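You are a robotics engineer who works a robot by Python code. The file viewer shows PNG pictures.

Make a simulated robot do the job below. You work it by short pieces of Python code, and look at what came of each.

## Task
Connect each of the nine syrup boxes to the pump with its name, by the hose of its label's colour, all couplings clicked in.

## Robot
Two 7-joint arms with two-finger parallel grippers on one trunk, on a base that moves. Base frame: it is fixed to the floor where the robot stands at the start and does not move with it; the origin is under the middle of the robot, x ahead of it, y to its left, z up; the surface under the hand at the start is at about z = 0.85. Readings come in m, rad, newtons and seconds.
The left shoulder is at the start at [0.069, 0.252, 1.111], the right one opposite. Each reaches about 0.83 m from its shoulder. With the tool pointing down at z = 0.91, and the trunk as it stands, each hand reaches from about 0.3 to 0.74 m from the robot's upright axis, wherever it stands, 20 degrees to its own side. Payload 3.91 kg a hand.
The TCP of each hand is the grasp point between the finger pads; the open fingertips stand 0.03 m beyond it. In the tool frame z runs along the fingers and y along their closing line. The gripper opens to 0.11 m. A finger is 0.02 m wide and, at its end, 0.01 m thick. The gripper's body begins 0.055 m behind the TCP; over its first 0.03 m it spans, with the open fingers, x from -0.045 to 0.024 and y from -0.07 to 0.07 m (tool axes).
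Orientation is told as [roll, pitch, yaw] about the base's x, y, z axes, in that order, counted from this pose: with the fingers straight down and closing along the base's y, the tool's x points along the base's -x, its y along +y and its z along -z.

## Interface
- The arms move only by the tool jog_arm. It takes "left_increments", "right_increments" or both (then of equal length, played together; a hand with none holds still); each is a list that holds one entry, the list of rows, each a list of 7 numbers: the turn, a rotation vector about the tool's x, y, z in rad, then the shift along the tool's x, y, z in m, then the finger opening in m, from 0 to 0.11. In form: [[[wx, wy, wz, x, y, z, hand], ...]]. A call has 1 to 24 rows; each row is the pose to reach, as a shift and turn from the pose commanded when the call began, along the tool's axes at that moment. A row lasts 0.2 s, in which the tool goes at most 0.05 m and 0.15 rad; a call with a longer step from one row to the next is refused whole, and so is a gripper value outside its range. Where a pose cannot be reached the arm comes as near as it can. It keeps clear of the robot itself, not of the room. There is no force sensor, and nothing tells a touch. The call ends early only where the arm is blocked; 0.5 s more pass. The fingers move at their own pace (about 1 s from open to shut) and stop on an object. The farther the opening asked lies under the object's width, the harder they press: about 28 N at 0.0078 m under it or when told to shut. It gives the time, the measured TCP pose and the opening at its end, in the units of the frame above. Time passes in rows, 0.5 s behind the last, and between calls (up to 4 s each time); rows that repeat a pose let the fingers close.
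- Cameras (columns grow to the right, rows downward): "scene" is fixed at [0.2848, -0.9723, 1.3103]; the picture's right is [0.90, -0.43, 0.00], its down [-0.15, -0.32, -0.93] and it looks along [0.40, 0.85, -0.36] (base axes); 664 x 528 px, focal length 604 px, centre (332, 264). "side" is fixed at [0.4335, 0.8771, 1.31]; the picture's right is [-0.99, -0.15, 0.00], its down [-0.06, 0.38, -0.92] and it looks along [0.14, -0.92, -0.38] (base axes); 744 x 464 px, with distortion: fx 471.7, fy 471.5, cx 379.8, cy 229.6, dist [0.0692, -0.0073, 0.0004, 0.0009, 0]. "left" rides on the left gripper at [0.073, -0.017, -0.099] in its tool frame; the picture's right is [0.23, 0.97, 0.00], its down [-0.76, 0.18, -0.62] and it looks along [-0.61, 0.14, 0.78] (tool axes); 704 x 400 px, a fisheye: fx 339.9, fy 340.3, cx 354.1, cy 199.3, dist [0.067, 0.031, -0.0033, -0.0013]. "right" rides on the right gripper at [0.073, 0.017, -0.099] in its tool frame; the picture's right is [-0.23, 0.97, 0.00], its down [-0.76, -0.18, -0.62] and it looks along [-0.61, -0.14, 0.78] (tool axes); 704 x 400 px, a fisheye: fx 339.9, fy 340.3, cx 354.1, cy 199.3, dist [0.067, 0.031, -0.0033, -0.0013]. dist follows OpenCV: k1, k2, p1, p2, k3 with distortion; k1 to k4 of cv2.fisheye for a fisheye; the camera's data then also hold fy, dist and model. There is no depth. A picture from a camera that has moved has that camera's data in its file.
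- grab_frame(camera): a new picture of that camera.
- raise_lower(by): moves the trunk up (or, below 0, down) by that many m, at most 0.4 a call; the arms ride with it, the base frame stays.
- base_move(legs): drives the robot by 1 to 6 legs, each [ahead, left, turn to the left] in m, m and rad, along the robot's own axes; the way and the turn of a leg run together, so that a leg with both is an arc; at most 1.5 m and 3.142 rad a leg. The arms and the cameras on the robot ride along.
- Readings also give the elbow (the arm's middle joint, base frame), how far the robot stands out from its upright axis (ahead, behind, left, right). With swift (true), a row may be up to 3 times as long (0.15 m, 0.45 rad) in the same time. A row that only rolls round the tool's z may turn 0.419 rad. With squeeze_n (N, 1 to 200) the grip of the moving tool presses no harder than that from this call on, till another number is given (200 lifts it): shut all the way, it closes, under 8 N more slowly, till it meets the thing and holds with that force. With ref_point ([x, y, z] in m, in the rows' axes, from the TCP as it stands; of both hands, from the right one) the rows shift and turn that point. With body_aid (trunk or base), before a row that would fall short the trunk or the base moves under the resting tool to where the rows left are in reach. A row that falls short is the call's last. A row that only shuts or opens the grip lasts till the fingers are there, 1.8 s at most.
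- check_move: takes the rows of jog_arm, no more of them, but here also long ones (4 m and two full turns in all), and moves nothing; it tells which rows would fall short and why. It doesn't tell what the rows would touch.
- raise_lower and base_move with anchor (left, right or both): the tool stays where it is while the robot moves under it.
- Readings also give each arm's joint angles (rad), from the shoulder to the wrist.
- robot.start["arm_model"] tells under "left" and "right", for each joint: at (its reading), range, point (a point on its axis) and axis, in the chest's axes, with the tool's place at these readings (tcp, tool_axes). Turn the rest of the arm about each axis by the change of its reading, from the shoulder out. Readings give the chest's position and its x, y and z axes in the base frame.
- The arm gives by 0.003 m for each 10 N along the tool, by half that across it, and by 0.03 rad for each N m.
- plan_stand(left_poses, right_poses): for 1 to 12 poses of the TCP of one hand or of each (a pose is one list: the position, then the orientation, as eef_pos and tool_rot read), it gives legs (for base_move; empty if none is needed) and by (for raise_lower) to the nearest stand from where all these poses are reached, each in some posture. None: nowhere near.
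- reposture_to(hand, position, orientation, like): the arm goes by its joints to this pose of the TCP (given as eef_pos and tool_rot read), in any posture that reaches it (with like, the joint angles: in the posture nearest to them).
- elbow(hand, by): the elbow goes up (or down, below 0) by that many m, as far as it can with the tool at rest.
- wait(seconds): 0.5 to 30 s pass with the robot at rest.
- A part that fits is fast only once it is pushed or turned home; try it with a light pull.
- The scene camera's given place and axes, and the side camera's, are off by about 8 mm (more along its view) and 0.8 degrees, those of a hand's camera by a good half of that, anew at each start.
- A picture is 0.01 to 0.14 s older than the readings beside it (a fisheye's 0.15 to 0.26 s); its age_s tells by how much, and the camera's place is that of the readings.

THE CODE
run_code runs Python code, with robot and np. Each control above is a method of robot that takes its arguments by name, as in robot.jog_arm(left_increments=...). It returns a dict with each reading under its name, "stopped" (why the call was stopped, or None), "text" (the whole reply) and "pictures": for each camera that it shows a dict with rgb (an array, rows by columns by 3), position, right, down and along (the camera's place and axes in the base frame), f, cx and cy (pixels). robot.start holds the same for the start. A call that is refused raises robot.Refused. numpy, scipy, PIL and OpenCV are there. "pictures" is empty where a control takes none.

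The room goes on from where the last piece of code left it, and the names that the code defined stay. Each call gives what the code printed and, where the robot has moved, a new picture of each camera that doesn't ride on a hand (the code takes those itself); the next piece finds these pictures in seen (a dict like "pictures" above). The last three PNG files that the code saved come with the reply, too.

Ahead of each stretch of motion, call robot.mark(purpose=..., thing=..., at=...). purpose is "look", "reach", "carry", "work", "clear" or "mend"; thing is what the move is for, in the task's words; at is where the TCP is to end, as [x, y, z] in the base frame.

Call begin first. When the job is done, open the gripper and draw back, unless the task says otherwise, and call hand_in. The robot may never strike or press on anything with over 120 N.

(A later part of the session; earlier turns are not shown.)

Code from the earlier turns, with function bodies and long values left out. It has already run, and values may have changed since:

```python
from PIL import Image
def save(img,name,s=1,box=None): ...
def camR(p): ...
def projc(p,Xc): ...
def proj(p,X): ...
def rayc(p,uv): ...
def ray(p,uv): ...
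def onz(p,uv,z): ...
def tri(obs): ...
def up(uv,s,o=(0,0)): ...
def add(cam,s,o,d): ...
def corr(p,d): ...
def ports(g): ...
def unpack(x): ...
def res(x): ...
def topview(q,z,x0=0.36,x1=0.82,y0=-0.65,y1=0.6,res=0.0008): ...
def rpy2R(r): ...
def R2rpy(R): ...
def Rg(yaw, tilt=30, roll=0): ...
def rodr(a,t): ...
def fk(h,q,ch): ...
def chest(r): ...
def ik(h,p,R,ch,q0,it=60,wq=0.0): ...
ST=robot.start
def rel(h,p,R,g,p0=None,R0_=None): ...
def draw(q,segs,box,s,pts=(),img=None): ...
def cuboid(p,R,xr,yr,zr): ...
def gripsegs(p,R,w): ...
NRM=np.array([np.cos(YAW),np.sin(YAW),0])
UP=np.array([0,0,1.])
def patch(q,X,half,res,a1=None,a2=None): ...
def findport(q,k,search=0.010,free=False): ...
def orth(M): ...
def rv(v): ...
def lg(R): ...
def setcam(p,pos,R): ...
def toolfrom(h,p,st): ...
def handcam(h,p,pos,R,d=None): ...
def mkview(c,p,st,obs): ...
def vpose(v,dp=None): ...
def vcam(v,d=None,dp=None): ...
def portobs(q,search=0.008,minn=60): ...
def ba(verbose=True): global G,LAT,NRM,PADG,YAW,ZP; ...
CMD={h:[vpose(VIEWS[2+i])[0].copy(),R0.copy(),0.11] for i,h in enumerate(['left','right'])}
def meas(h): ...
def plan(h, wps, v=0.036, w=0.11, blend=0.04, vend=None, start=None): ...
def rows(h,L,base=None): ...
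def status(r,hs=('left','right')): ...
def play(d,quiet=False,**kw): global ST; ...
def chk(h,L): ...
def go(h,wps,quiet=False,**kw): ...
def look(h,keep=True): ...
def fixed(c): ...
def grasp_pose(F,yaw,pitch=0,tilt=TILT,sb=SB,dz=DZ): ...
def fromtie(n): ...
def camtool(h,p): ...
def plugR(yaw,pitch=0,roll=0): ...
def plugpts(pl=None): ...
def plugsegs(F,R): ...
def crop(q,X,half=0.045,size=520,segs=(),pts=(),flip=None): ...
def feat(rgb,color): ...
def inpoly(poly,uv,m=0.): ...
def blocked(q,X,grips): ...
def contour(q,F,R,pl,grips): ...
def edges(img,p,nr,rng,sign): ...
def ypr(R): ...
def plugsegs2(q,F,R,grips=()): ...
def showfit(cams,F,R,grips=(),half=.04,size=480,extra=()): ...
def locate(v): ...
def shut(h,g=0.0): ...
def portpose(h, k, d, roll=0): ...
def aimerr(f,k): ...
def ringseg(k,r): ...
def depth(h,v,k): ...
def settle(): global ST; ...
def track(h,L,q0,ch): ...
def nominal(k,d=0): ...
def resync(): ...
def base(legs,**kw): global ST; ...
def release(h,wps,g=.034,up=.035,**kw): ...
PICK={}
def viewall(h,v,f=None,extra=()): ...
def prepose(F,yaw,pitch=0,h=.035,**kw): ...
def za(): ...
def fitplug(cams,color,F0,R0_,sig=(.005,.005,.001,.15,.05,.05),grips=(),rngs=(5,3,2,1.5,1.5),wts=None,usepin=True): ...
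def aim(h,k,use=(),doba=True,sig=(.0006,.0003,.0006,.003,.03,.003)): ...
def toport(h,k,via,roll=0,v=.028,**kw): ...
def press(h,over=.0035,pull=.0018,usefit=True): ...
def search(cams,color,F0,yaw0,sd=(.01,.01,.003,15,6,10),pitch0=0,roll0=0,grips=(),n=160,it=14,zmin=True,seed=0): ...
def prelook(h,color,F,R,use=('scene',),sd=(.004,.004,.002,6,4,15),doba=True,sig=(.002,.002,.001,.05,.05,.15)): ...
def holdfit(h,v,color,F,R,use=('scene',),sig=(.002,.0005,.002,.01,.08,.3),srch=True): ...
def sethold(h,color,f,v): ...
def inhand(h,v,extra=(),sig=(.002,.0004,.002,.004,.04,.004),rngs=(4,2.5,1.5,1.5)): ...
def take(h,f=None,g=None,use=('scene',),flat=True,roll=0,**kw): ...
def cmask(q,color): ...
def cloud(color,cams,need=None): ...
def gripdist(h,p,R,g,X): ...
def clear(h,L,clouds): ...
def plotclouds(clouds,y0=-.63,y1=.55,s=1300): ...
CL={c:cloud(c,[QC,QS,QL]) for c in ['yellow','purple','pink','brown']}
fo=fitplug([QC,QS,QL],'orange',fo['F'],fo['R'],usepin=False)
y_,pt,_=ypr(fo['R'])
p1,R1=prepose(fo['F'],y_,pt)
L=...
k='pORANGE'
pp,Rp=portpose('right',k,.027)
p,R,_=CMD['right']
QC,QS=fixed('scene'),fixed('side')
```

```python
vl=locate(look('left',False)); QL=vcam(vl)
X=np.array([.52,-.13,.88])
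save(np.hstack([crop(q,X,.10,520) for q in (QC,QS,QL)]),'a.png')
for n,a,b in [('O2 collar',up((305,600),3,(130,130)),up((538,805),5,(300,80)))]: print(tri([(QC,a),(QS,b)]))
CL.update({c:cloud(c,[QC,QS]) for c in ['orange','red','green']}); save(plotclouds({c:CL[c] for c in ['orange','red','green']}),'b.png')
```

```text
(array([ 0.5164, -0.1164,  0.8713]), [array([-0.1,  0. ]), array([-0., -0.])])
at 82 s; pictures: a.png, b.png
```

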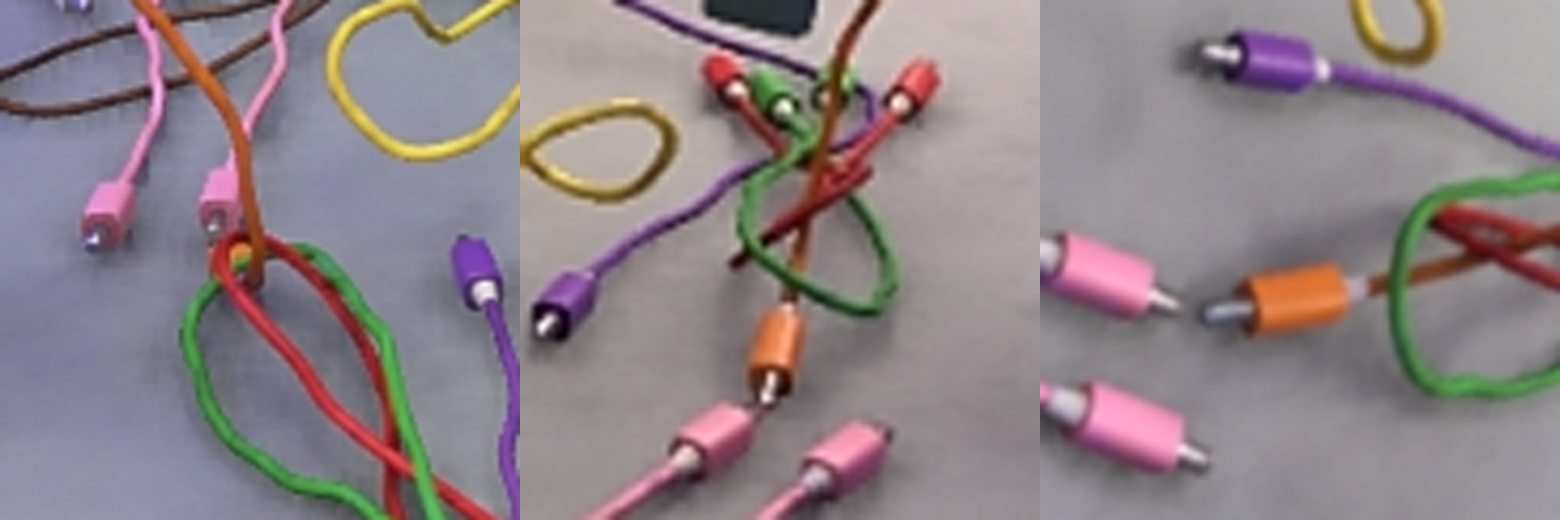

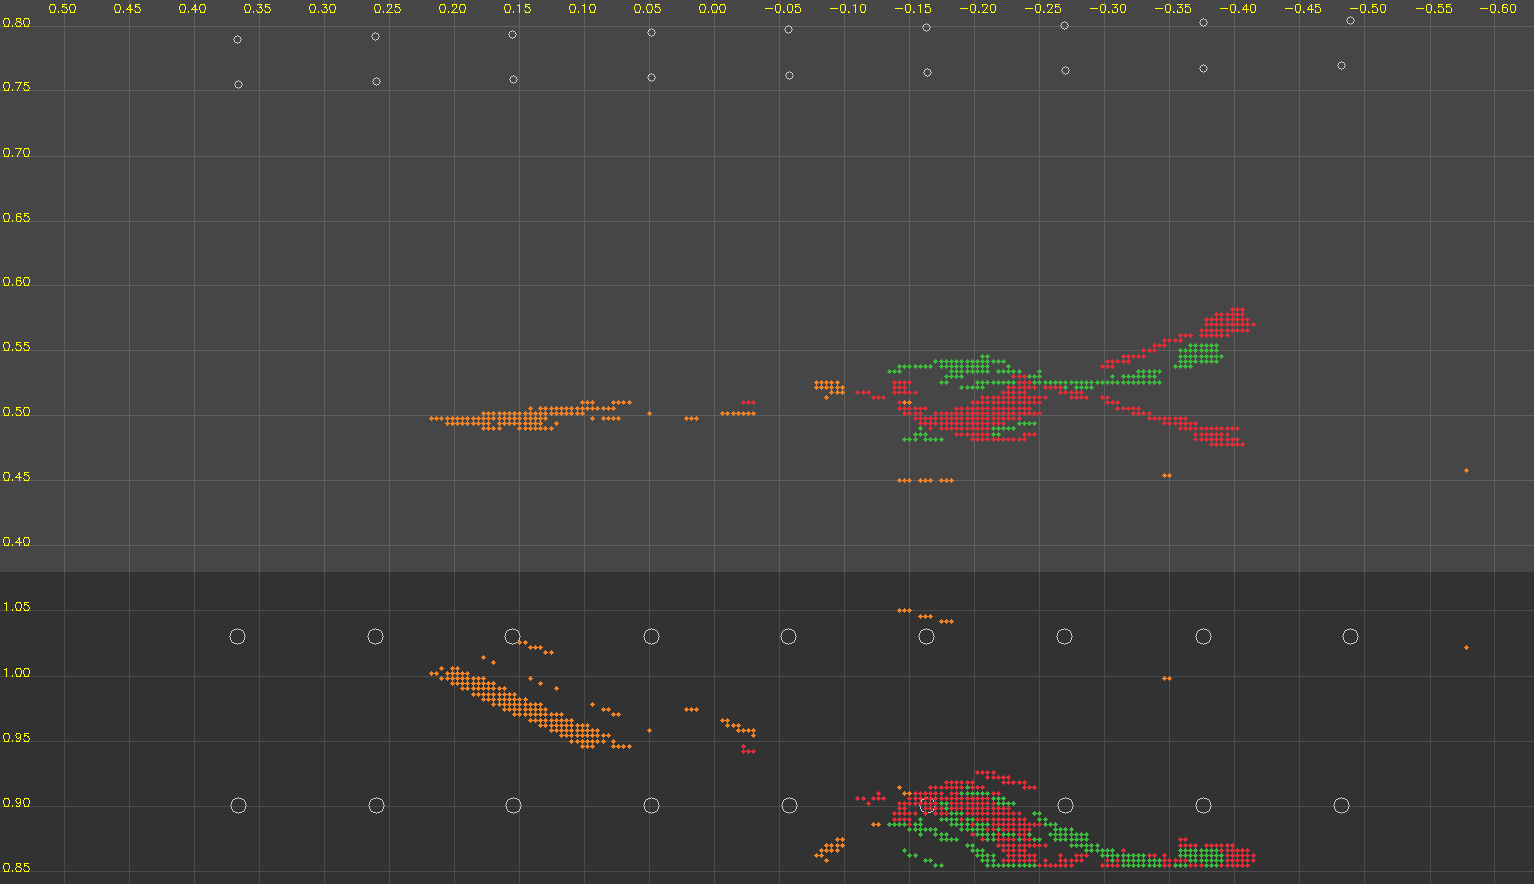

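```python
go('right',[([.57,-.12,1.37],Rg(35,66),0),([.58,-.16,1.45],Rg(25,70),0)],v=.015,w=.1)
QC,QS=fixed('scene'),fixed('side'); save(QC['rgb'],'a.png',3,(130,130,480,510)); save(QS['rgb'],'b.png',5,(300,80,480,290))
```

```text
right at [ 0.5823 -0.1586  1.4508] rot [ -0.2 -69.7  25.3] err mm [2.3 1.4 0.8] deg [-0.19  0.21  0.05] grip 0.015 elbow [ 0.34 -0.41  1.28] q [ 2.69  0.71 -1.07  1.53  1.46 -1.39  0.52]
at 85 s; pictures: scene, side, a.png, b.png
```

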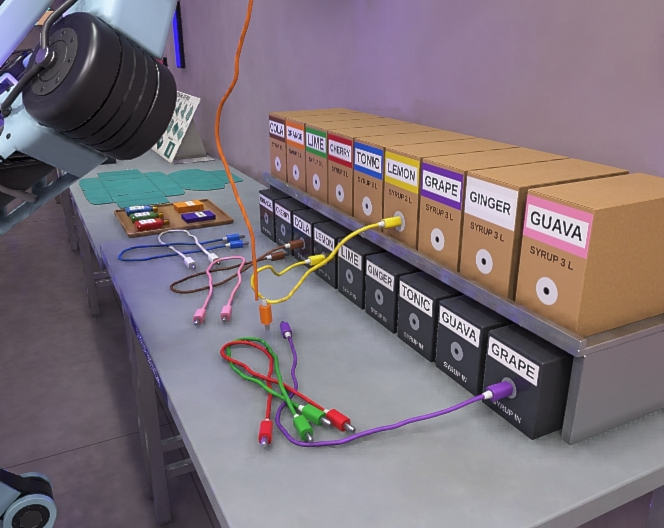

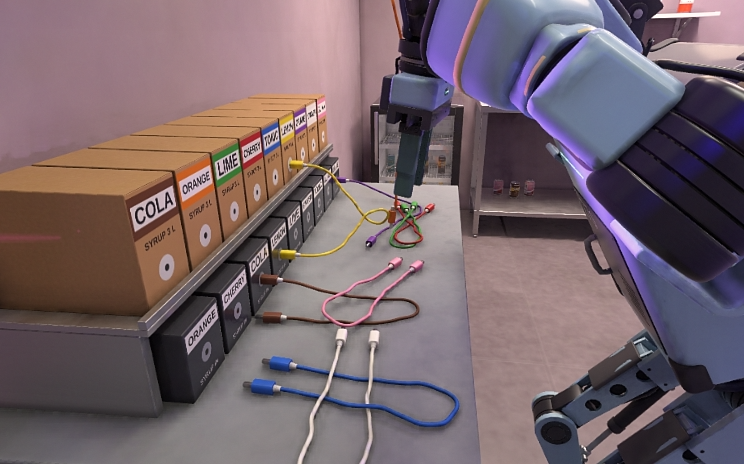

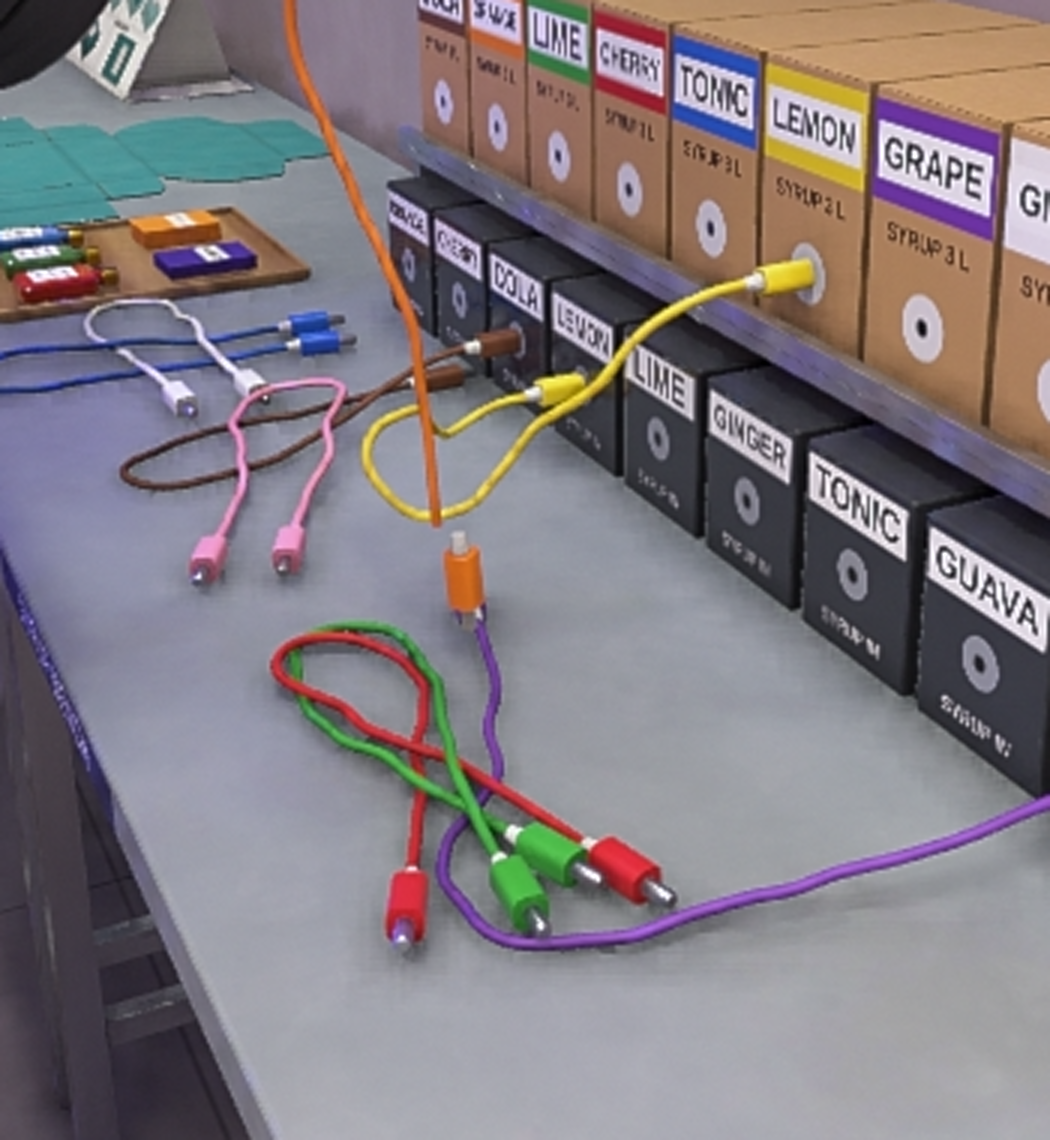

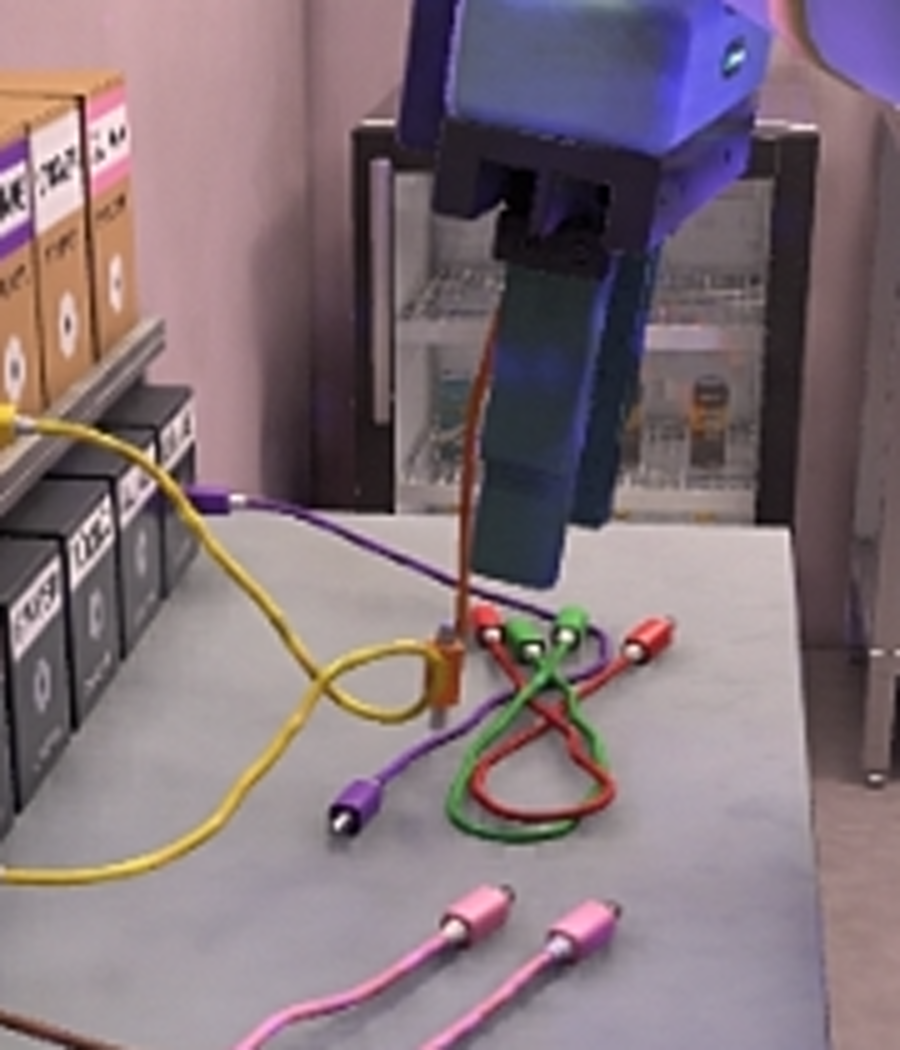

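```python
vl=locate(look('left',False)); QL=vcam(vl); QS=fixed('side'); QC=fixed('scene')
f=search([QL,QS],'white',[.594,.236,za()],-86,sd=(.004,.004,.001,5,2,3),n=100,it=10); print(f['F'],ypr(f['R']),f['score'])
f=fitplug([QL,QS],'white',f['F'],plugR(ypr(f['R'])[0]),sig=(.003,.003,.0005,.08,.02,.02),usepin=False,rngs=(3,2,1.5)); print(f['F'],ypr(f['R']),f['med'])
y_=ypr(f['R'])[0]; p1,R1=prepose(f['F'],y_)
robot.mark(purpose='reach',thing='white hose coupling',at=(p1-UP*.035).tolist())
go('left',[(p1+[-.02,.035,.09],R1,.034),(p1,R1,.032)])
f=prelook('left','white',f['F'],f['R'],use=('scene',),sd=(.002,.002,.0005,3,1,2),sig=(.002,.002,.0004,.05,.02,.03))
```

```text
[0.5917 0.2387 0.8584] [-87.4  -0.7   1.4] 0.637085413235696
[0.5926 0.2378 0.8587] [-88.2  -0.3   0.1] 0.28462361133684977
left at [0.594  0.2743 0.9182] rot [  0.3 -29.9 -88.4] err mm [ 2.6 -2.5  0.5] deg [ 0.1  -0.25 -0.01] grip 0.0326 elbow [0.34 0.55 1.1 ] q [ 2.03  0.96 -1.58  1.68  1.94 -1.18 -0.92]
ports ['pCHERRY'] dp [ 0.1 -0.   0.4 -0.  -0.1 -0. ] act-cmd [ 2.3 -2.2  1.1]
search [0.5907 0.24   0.8596] [-85.7   0.    0.6] 0.43
plug [0.5909 0.2403 0.8596] [-85.9   0.2   0.7] sd [ 0.6  0.2  0.3  8.9 16.6 26.4] med 0.32 za 0.8581
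at 95 s; pictures: scene, side, a.png, b.png
```

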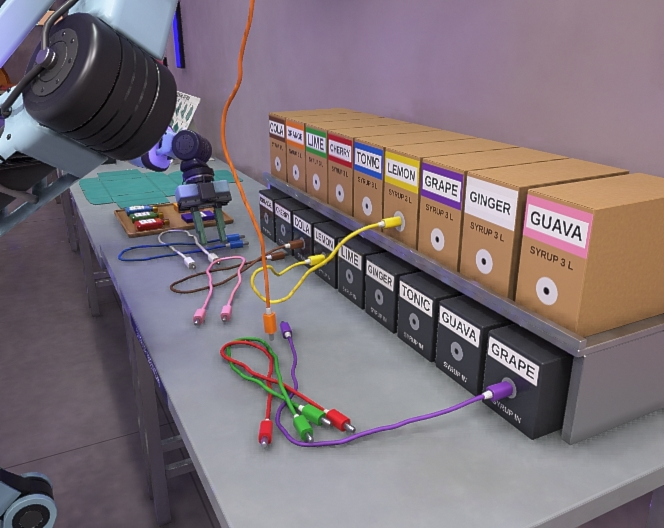

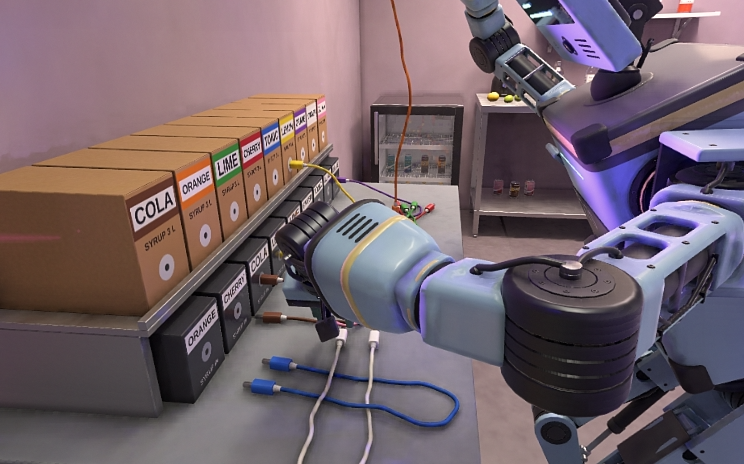

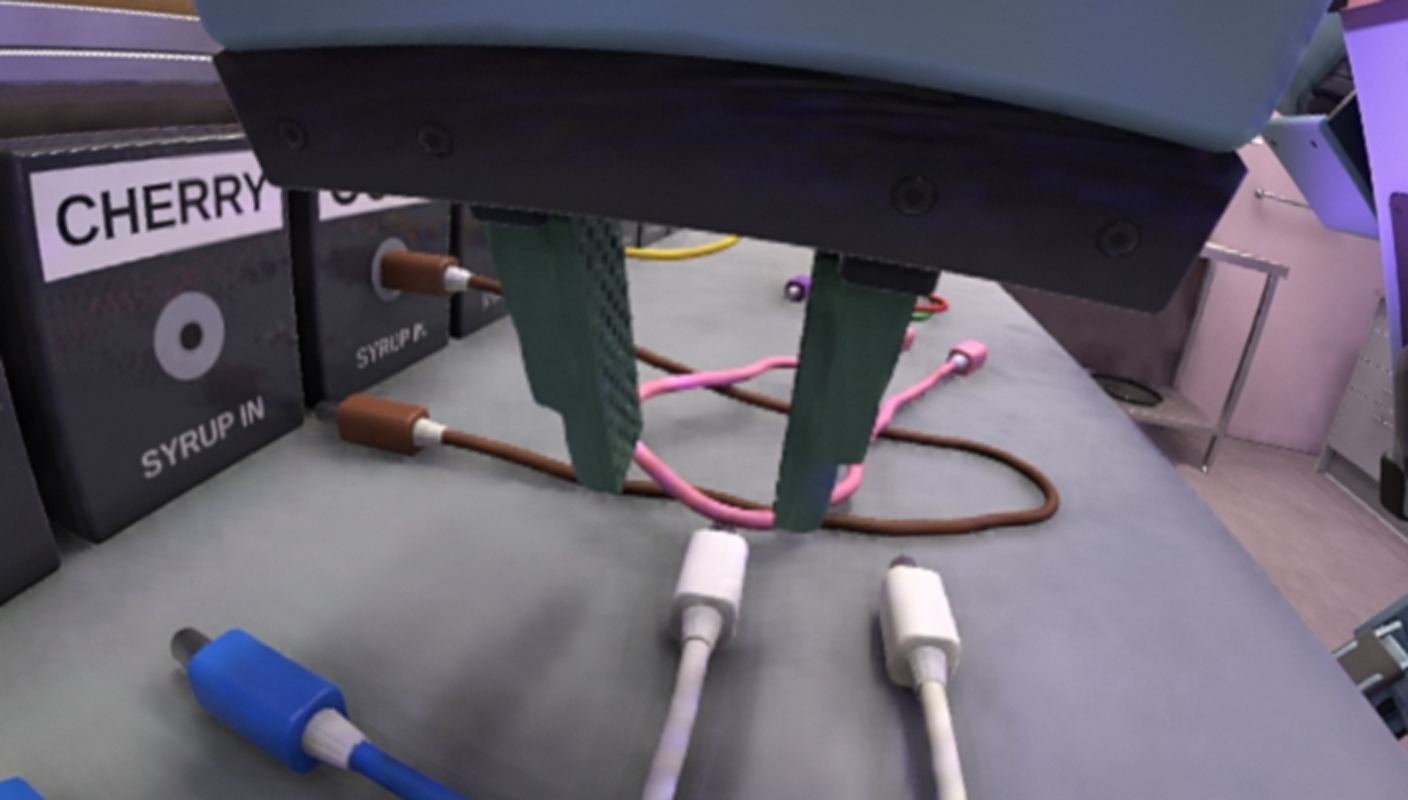

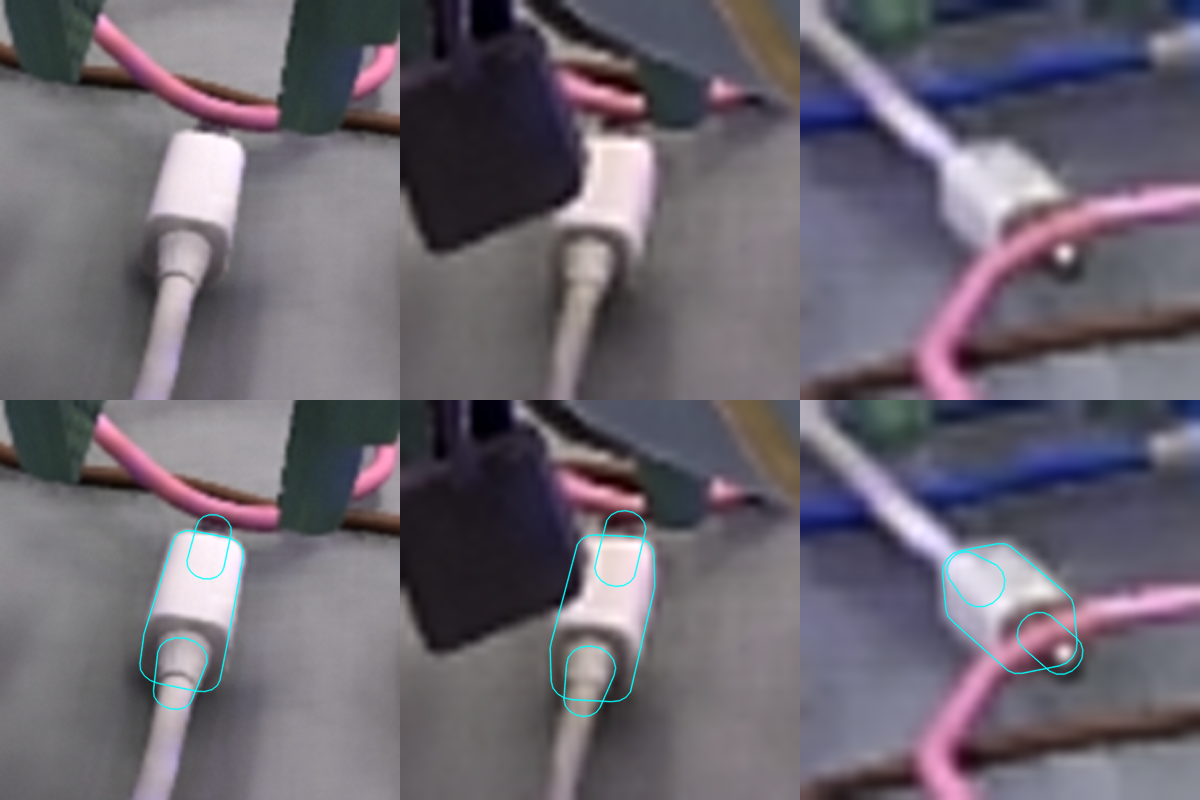

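```python
v=PICK['left']['v']; q=vcam(v); gr=[(*vpose(v),.0326)]; QC=fixed('scene'); QS=fixed('side')
best=[]
for pt in (-3,-6):
  for dy in (-.002,0,.002):
    f=fitplug([q,QC,QL],'white',np.array([.5915,.2375+dy,za()]),plugR(-87,pt),sig=(.003,.002,.0004,.05,.06,.04),grips=gr,usepin=False,rngs=(3,2,1.5,1.5)); best.append(f); print(f['F'],ypr(f['R']),'%.2f'%f['med'])
f=min(best,key=lambda f:f['med']); save(showfit([q,QL,QC],f['F'],f['R'],half=.03),'b.png')
```

```text
[0.591  0.2385 0.8581] [-86.2  -3.2  -0.7] 0.26
[0.591  0.2386 0.858 ] [-86.1  -3.4  -0.6] 0.26
[0.591  0.2386 0.858 ] [-86.1  -3.5  -0.5] 0.25
[0.5909 0.2386 0.8581] [-86.1  -4.1  -0.8] 0.33
[0.591  0.2385 0.858 ] [-86.   -5.   -0.8] 0.28
[0.591  0.2384 0.8578] [-86.   -5.7  -0.6] 0.28
at 95 s; pictures: b.png
```

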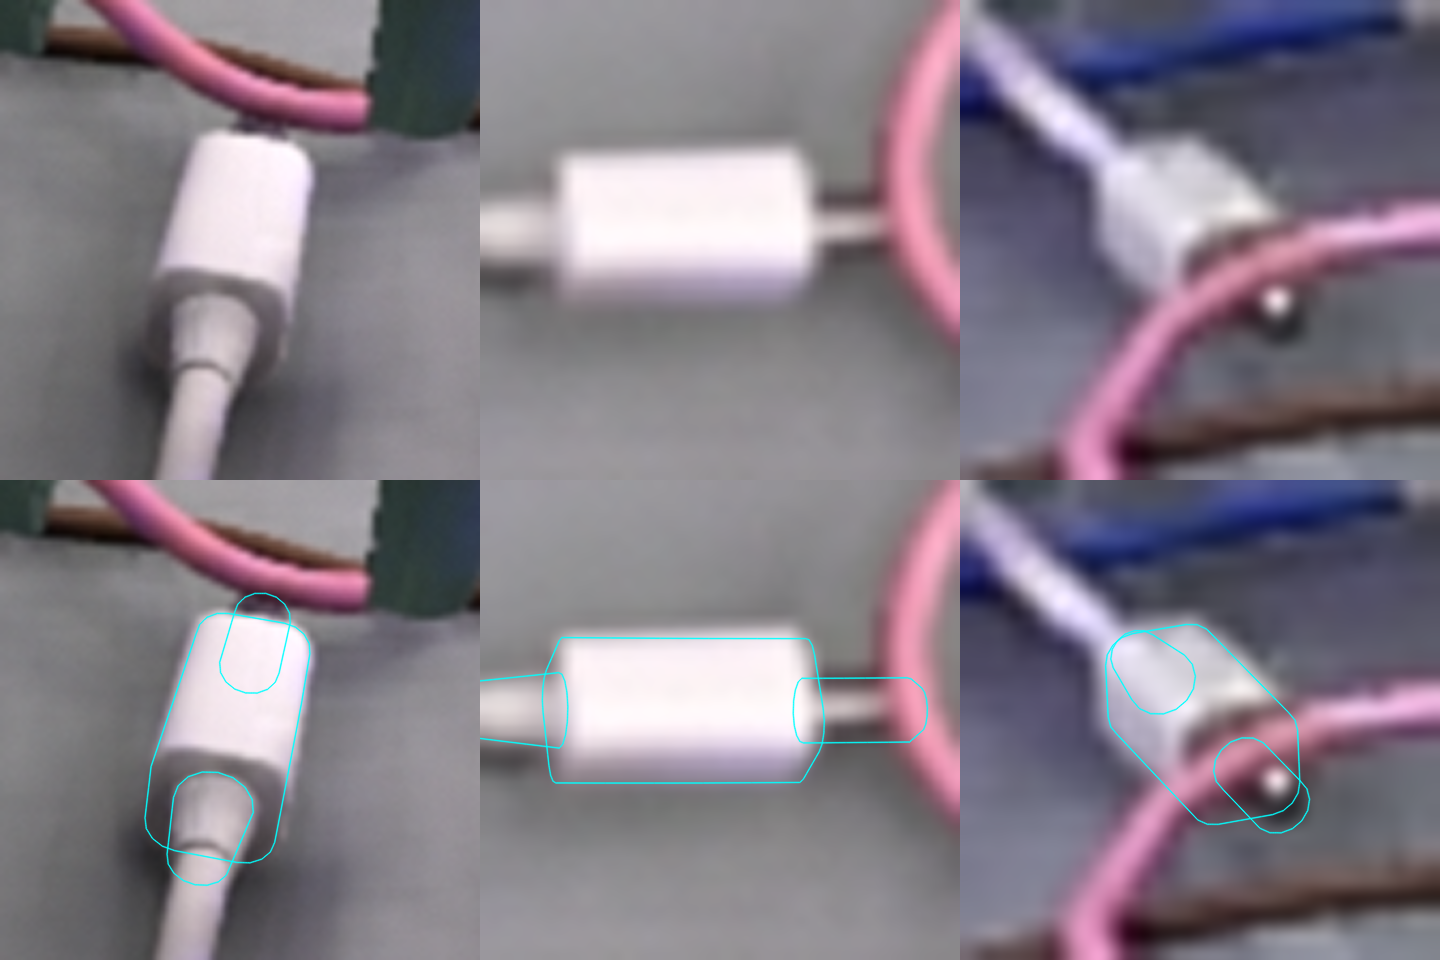

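```python
PICK['left']['f']=f
v=take('left',flat=False,use=(),dz=-.001)
assert .0140<ST['left_grip_width']<.0185
Image.open('b.png').save('c.png')
k='pGINGER'; pp,Rp=portpose('left',k,.027)
robot.mark(purpose='carry',thing='white hose out of the blue one, to the GINGER pump',at=pp.tolist())
p,R,_=CMD['left']
go('left',[(p+[0,.025,.008],None,0),([.585,.33,.98],Rg(-80,32),0),([.58,.37,1.14],Rg(-60,45),0),([.58,.40,1.27],Rg(-40,58),0)],v=.022,w=.1,blend=.03)
QC,QS=fixed('scene'),fixed('side'); save(QC['rgb'],'a.png',4,(80,60,330,330))
```

```text
left at [0.5871 0.2661 0.8856] rot [  0.4 -26.6 -86.1] err mm [ 0.3 -1.9  2. ] deg [-0.06 -0.36  0.22] grip 0.0148 elbow [0.34 0.55 1.09] q [ 1.99  0.95 -1.62  1.72  1.83 -1.12 -0.81]
tcp-aim [-2.4 -0.3 -0.2] ['pCHERRY']
plug [0.5886 0.2389 0.8579] [-85.7  -4.3   0.2] shift [ -0.5  -0.1  -0.1   1.5 -15.5  -2. ] med 0.17
hold [-12.   -0.1  35.8] tilt 30.9 roll 0
left at [0.5784 0.3984 1.2707] rot [  0.6 -58.  -39.9] err mm [-1.6 -1.6  0.7] deg [ 0.21 -0.23  0.55] grip 0.0147 elbow [0.24 0.6  1.17] q [ 2.46  1.26 -1.23  1.7   1.95 -1.24 -0.11]
at 101 s; pictures: scene, side, b.png, c.png, a.png
```

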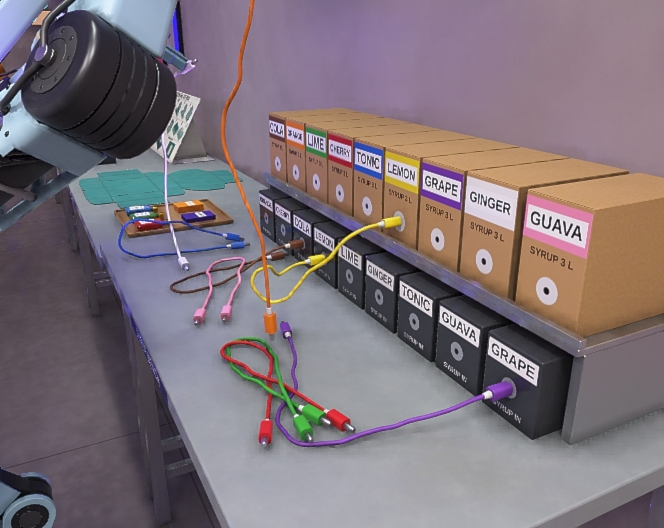

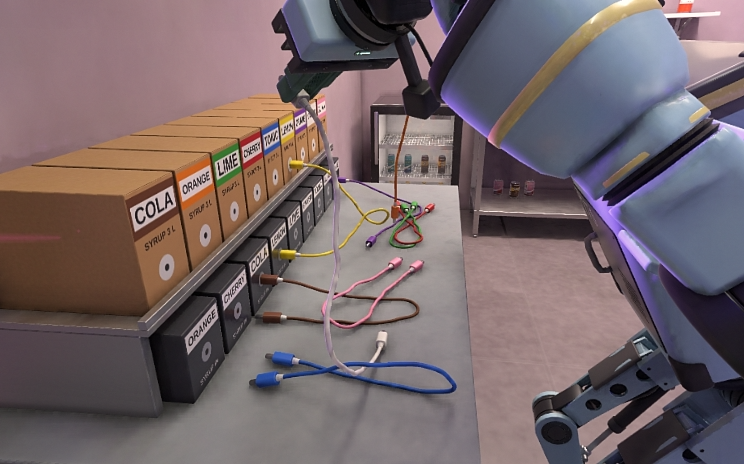

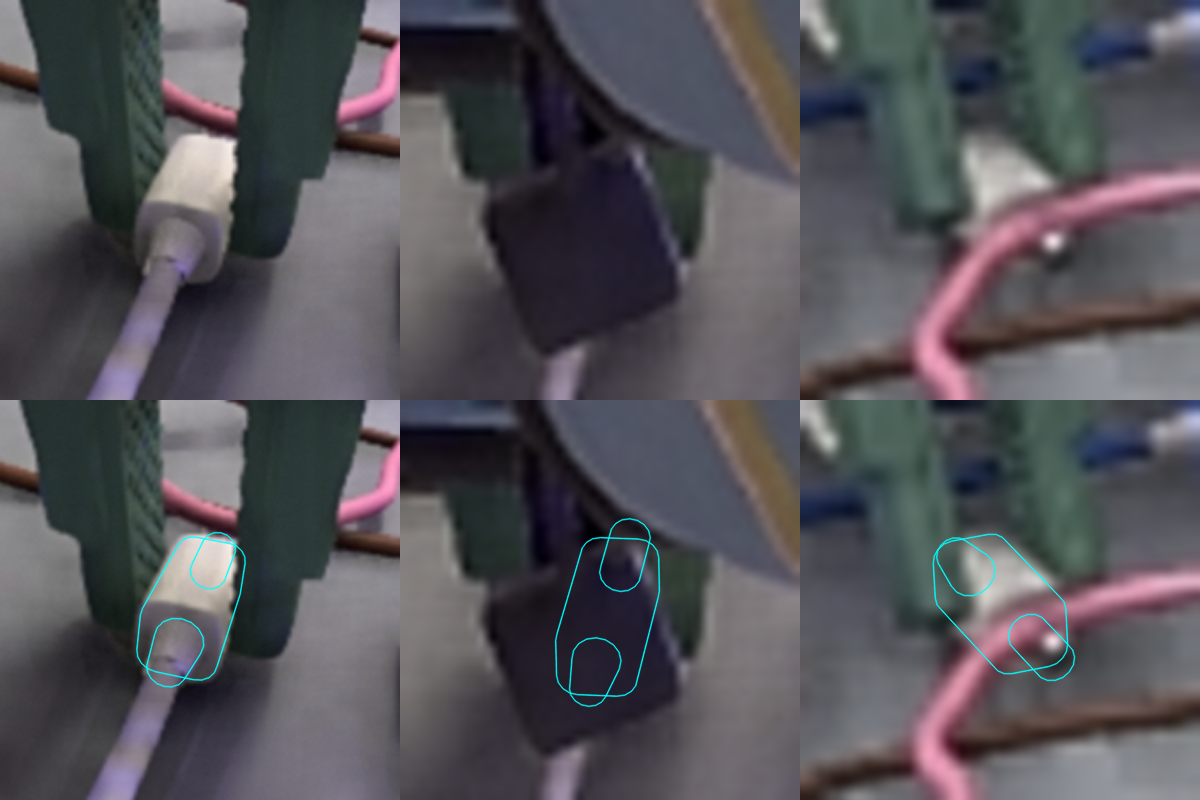

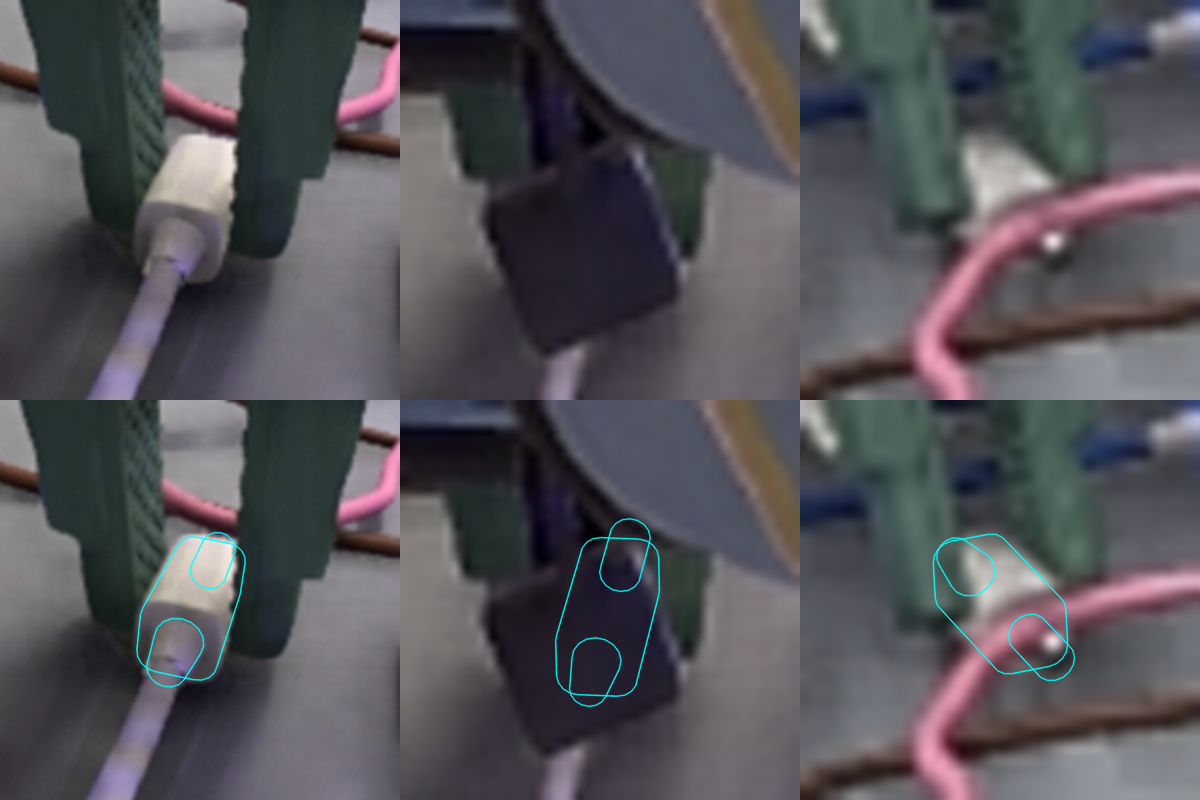

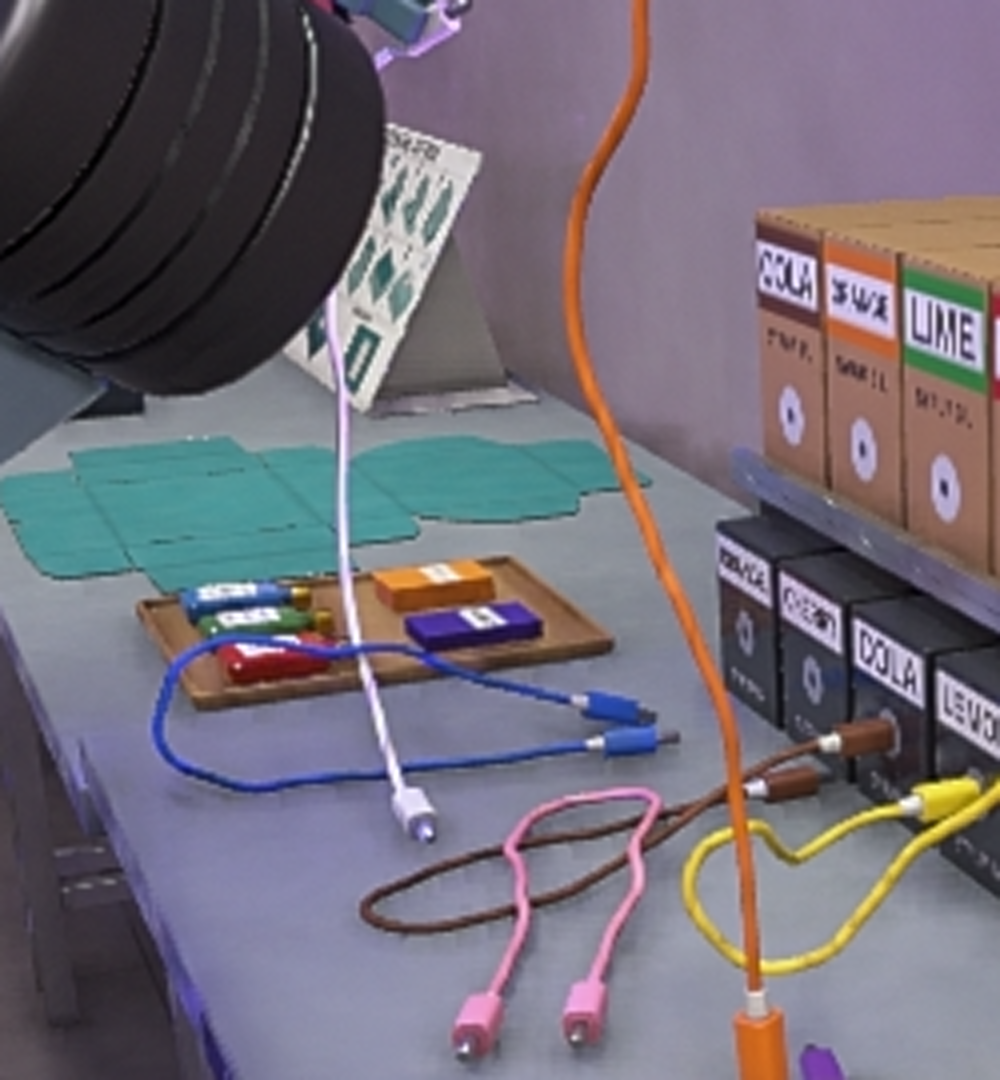

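```python
go('left',[([.58,.435,1.38],Rg(-32,66),0),([.58,.44,1.50],Rg(-25,74),0)],v=.016,w=.1)
QC,QS=fixed('scene'),fixed('side'); save(QC['rgb'],'a.png',4,(80,60,330,330))
```

```text
left at [0.5795 0.4378 1.5   ] rot [ -0.4 -74.  -24.4] err mm [-0.5 -2.2  0. ] deg [-0.11  0.02  0.21] grip 0.0147 elbow [0.29 0.54 1.27] q [ 2.73  0.88 -0.96  1.14  1.6  -1.46 -0.  ]
at 105 s; pictures: scene, side, a.png
```

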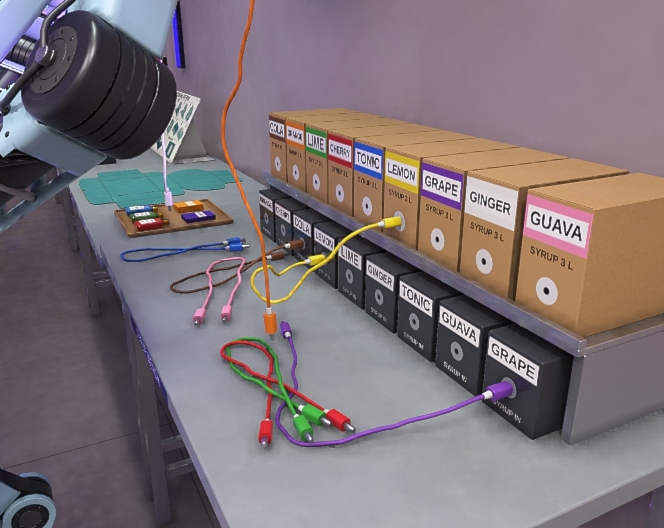

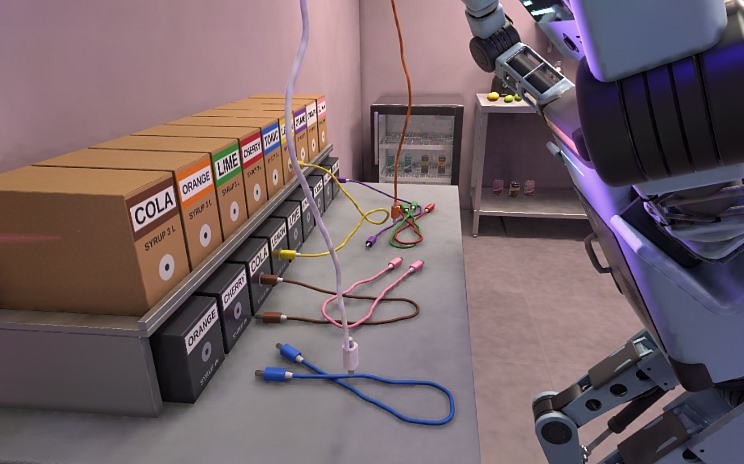

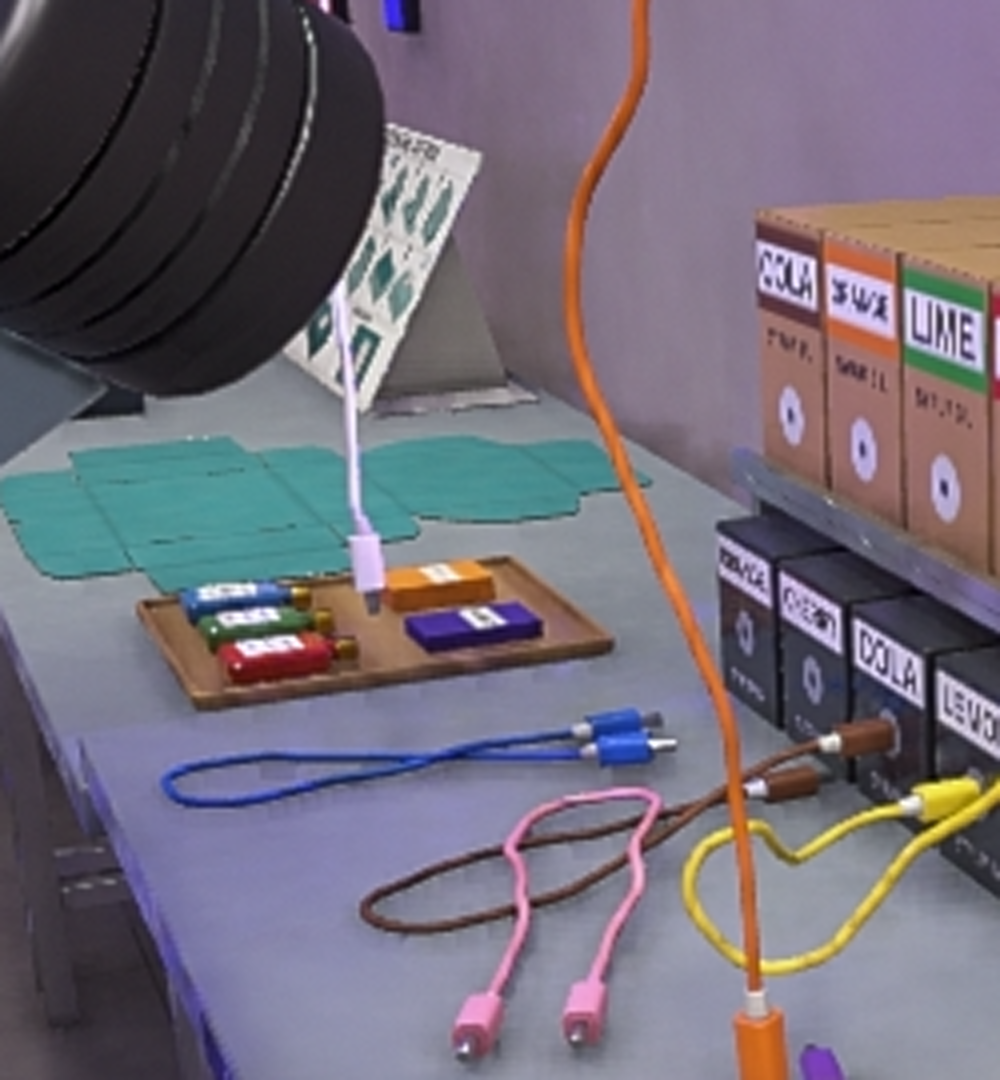

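```python
QC,QS=fixed('scene'),fixed('side')
print('orange body',tri([(QC,(270,322.5)),(QS,(396.5,212.5))])); print('white body',tri([(QC,(171.5,200)),(QS,(350.5,354))]))
B=np.array(ST['robot x, y, heading'])
for bx,by in [(.03,.32),(.03,.36),(.059,.30)]:
    d=np.array([bx-B[0],by-B[1],0]); pp,Rp=portpose('right','pORANGE',-.004)
    wps=[(np.array([.68,.22,1.42])-d,Rg(0,65),0),(np.array([.62,.30,1.2])-d,Rg(0,40),0),(np.array([.66,.366,.97])-d,Rp,0),(pp-d-NRM*.04,Rp,0),(pp-d,Rp,0)]
    print(bx,by,chk('right',plan('right',wps))[:260])
save(np.vstack([topview(x,.854) for x in (QS,QC)]),'c.png')
```

```text
orange body (array([ 0.5526, -0.1963,  0.9105]), [array([-1.4,  0.9]), array([-0.9, -0.5])])
white body (array([0.5404, 0.4186, 0.9569]), [array([-1.1,  0.5]), array([-2., -1.])])
0.03 0.32 every row is in reach
0.03 0.36 every row is in reach
0.059 0.3 every row is in reach
at 110 s; pictures: scene, side, c.png
```

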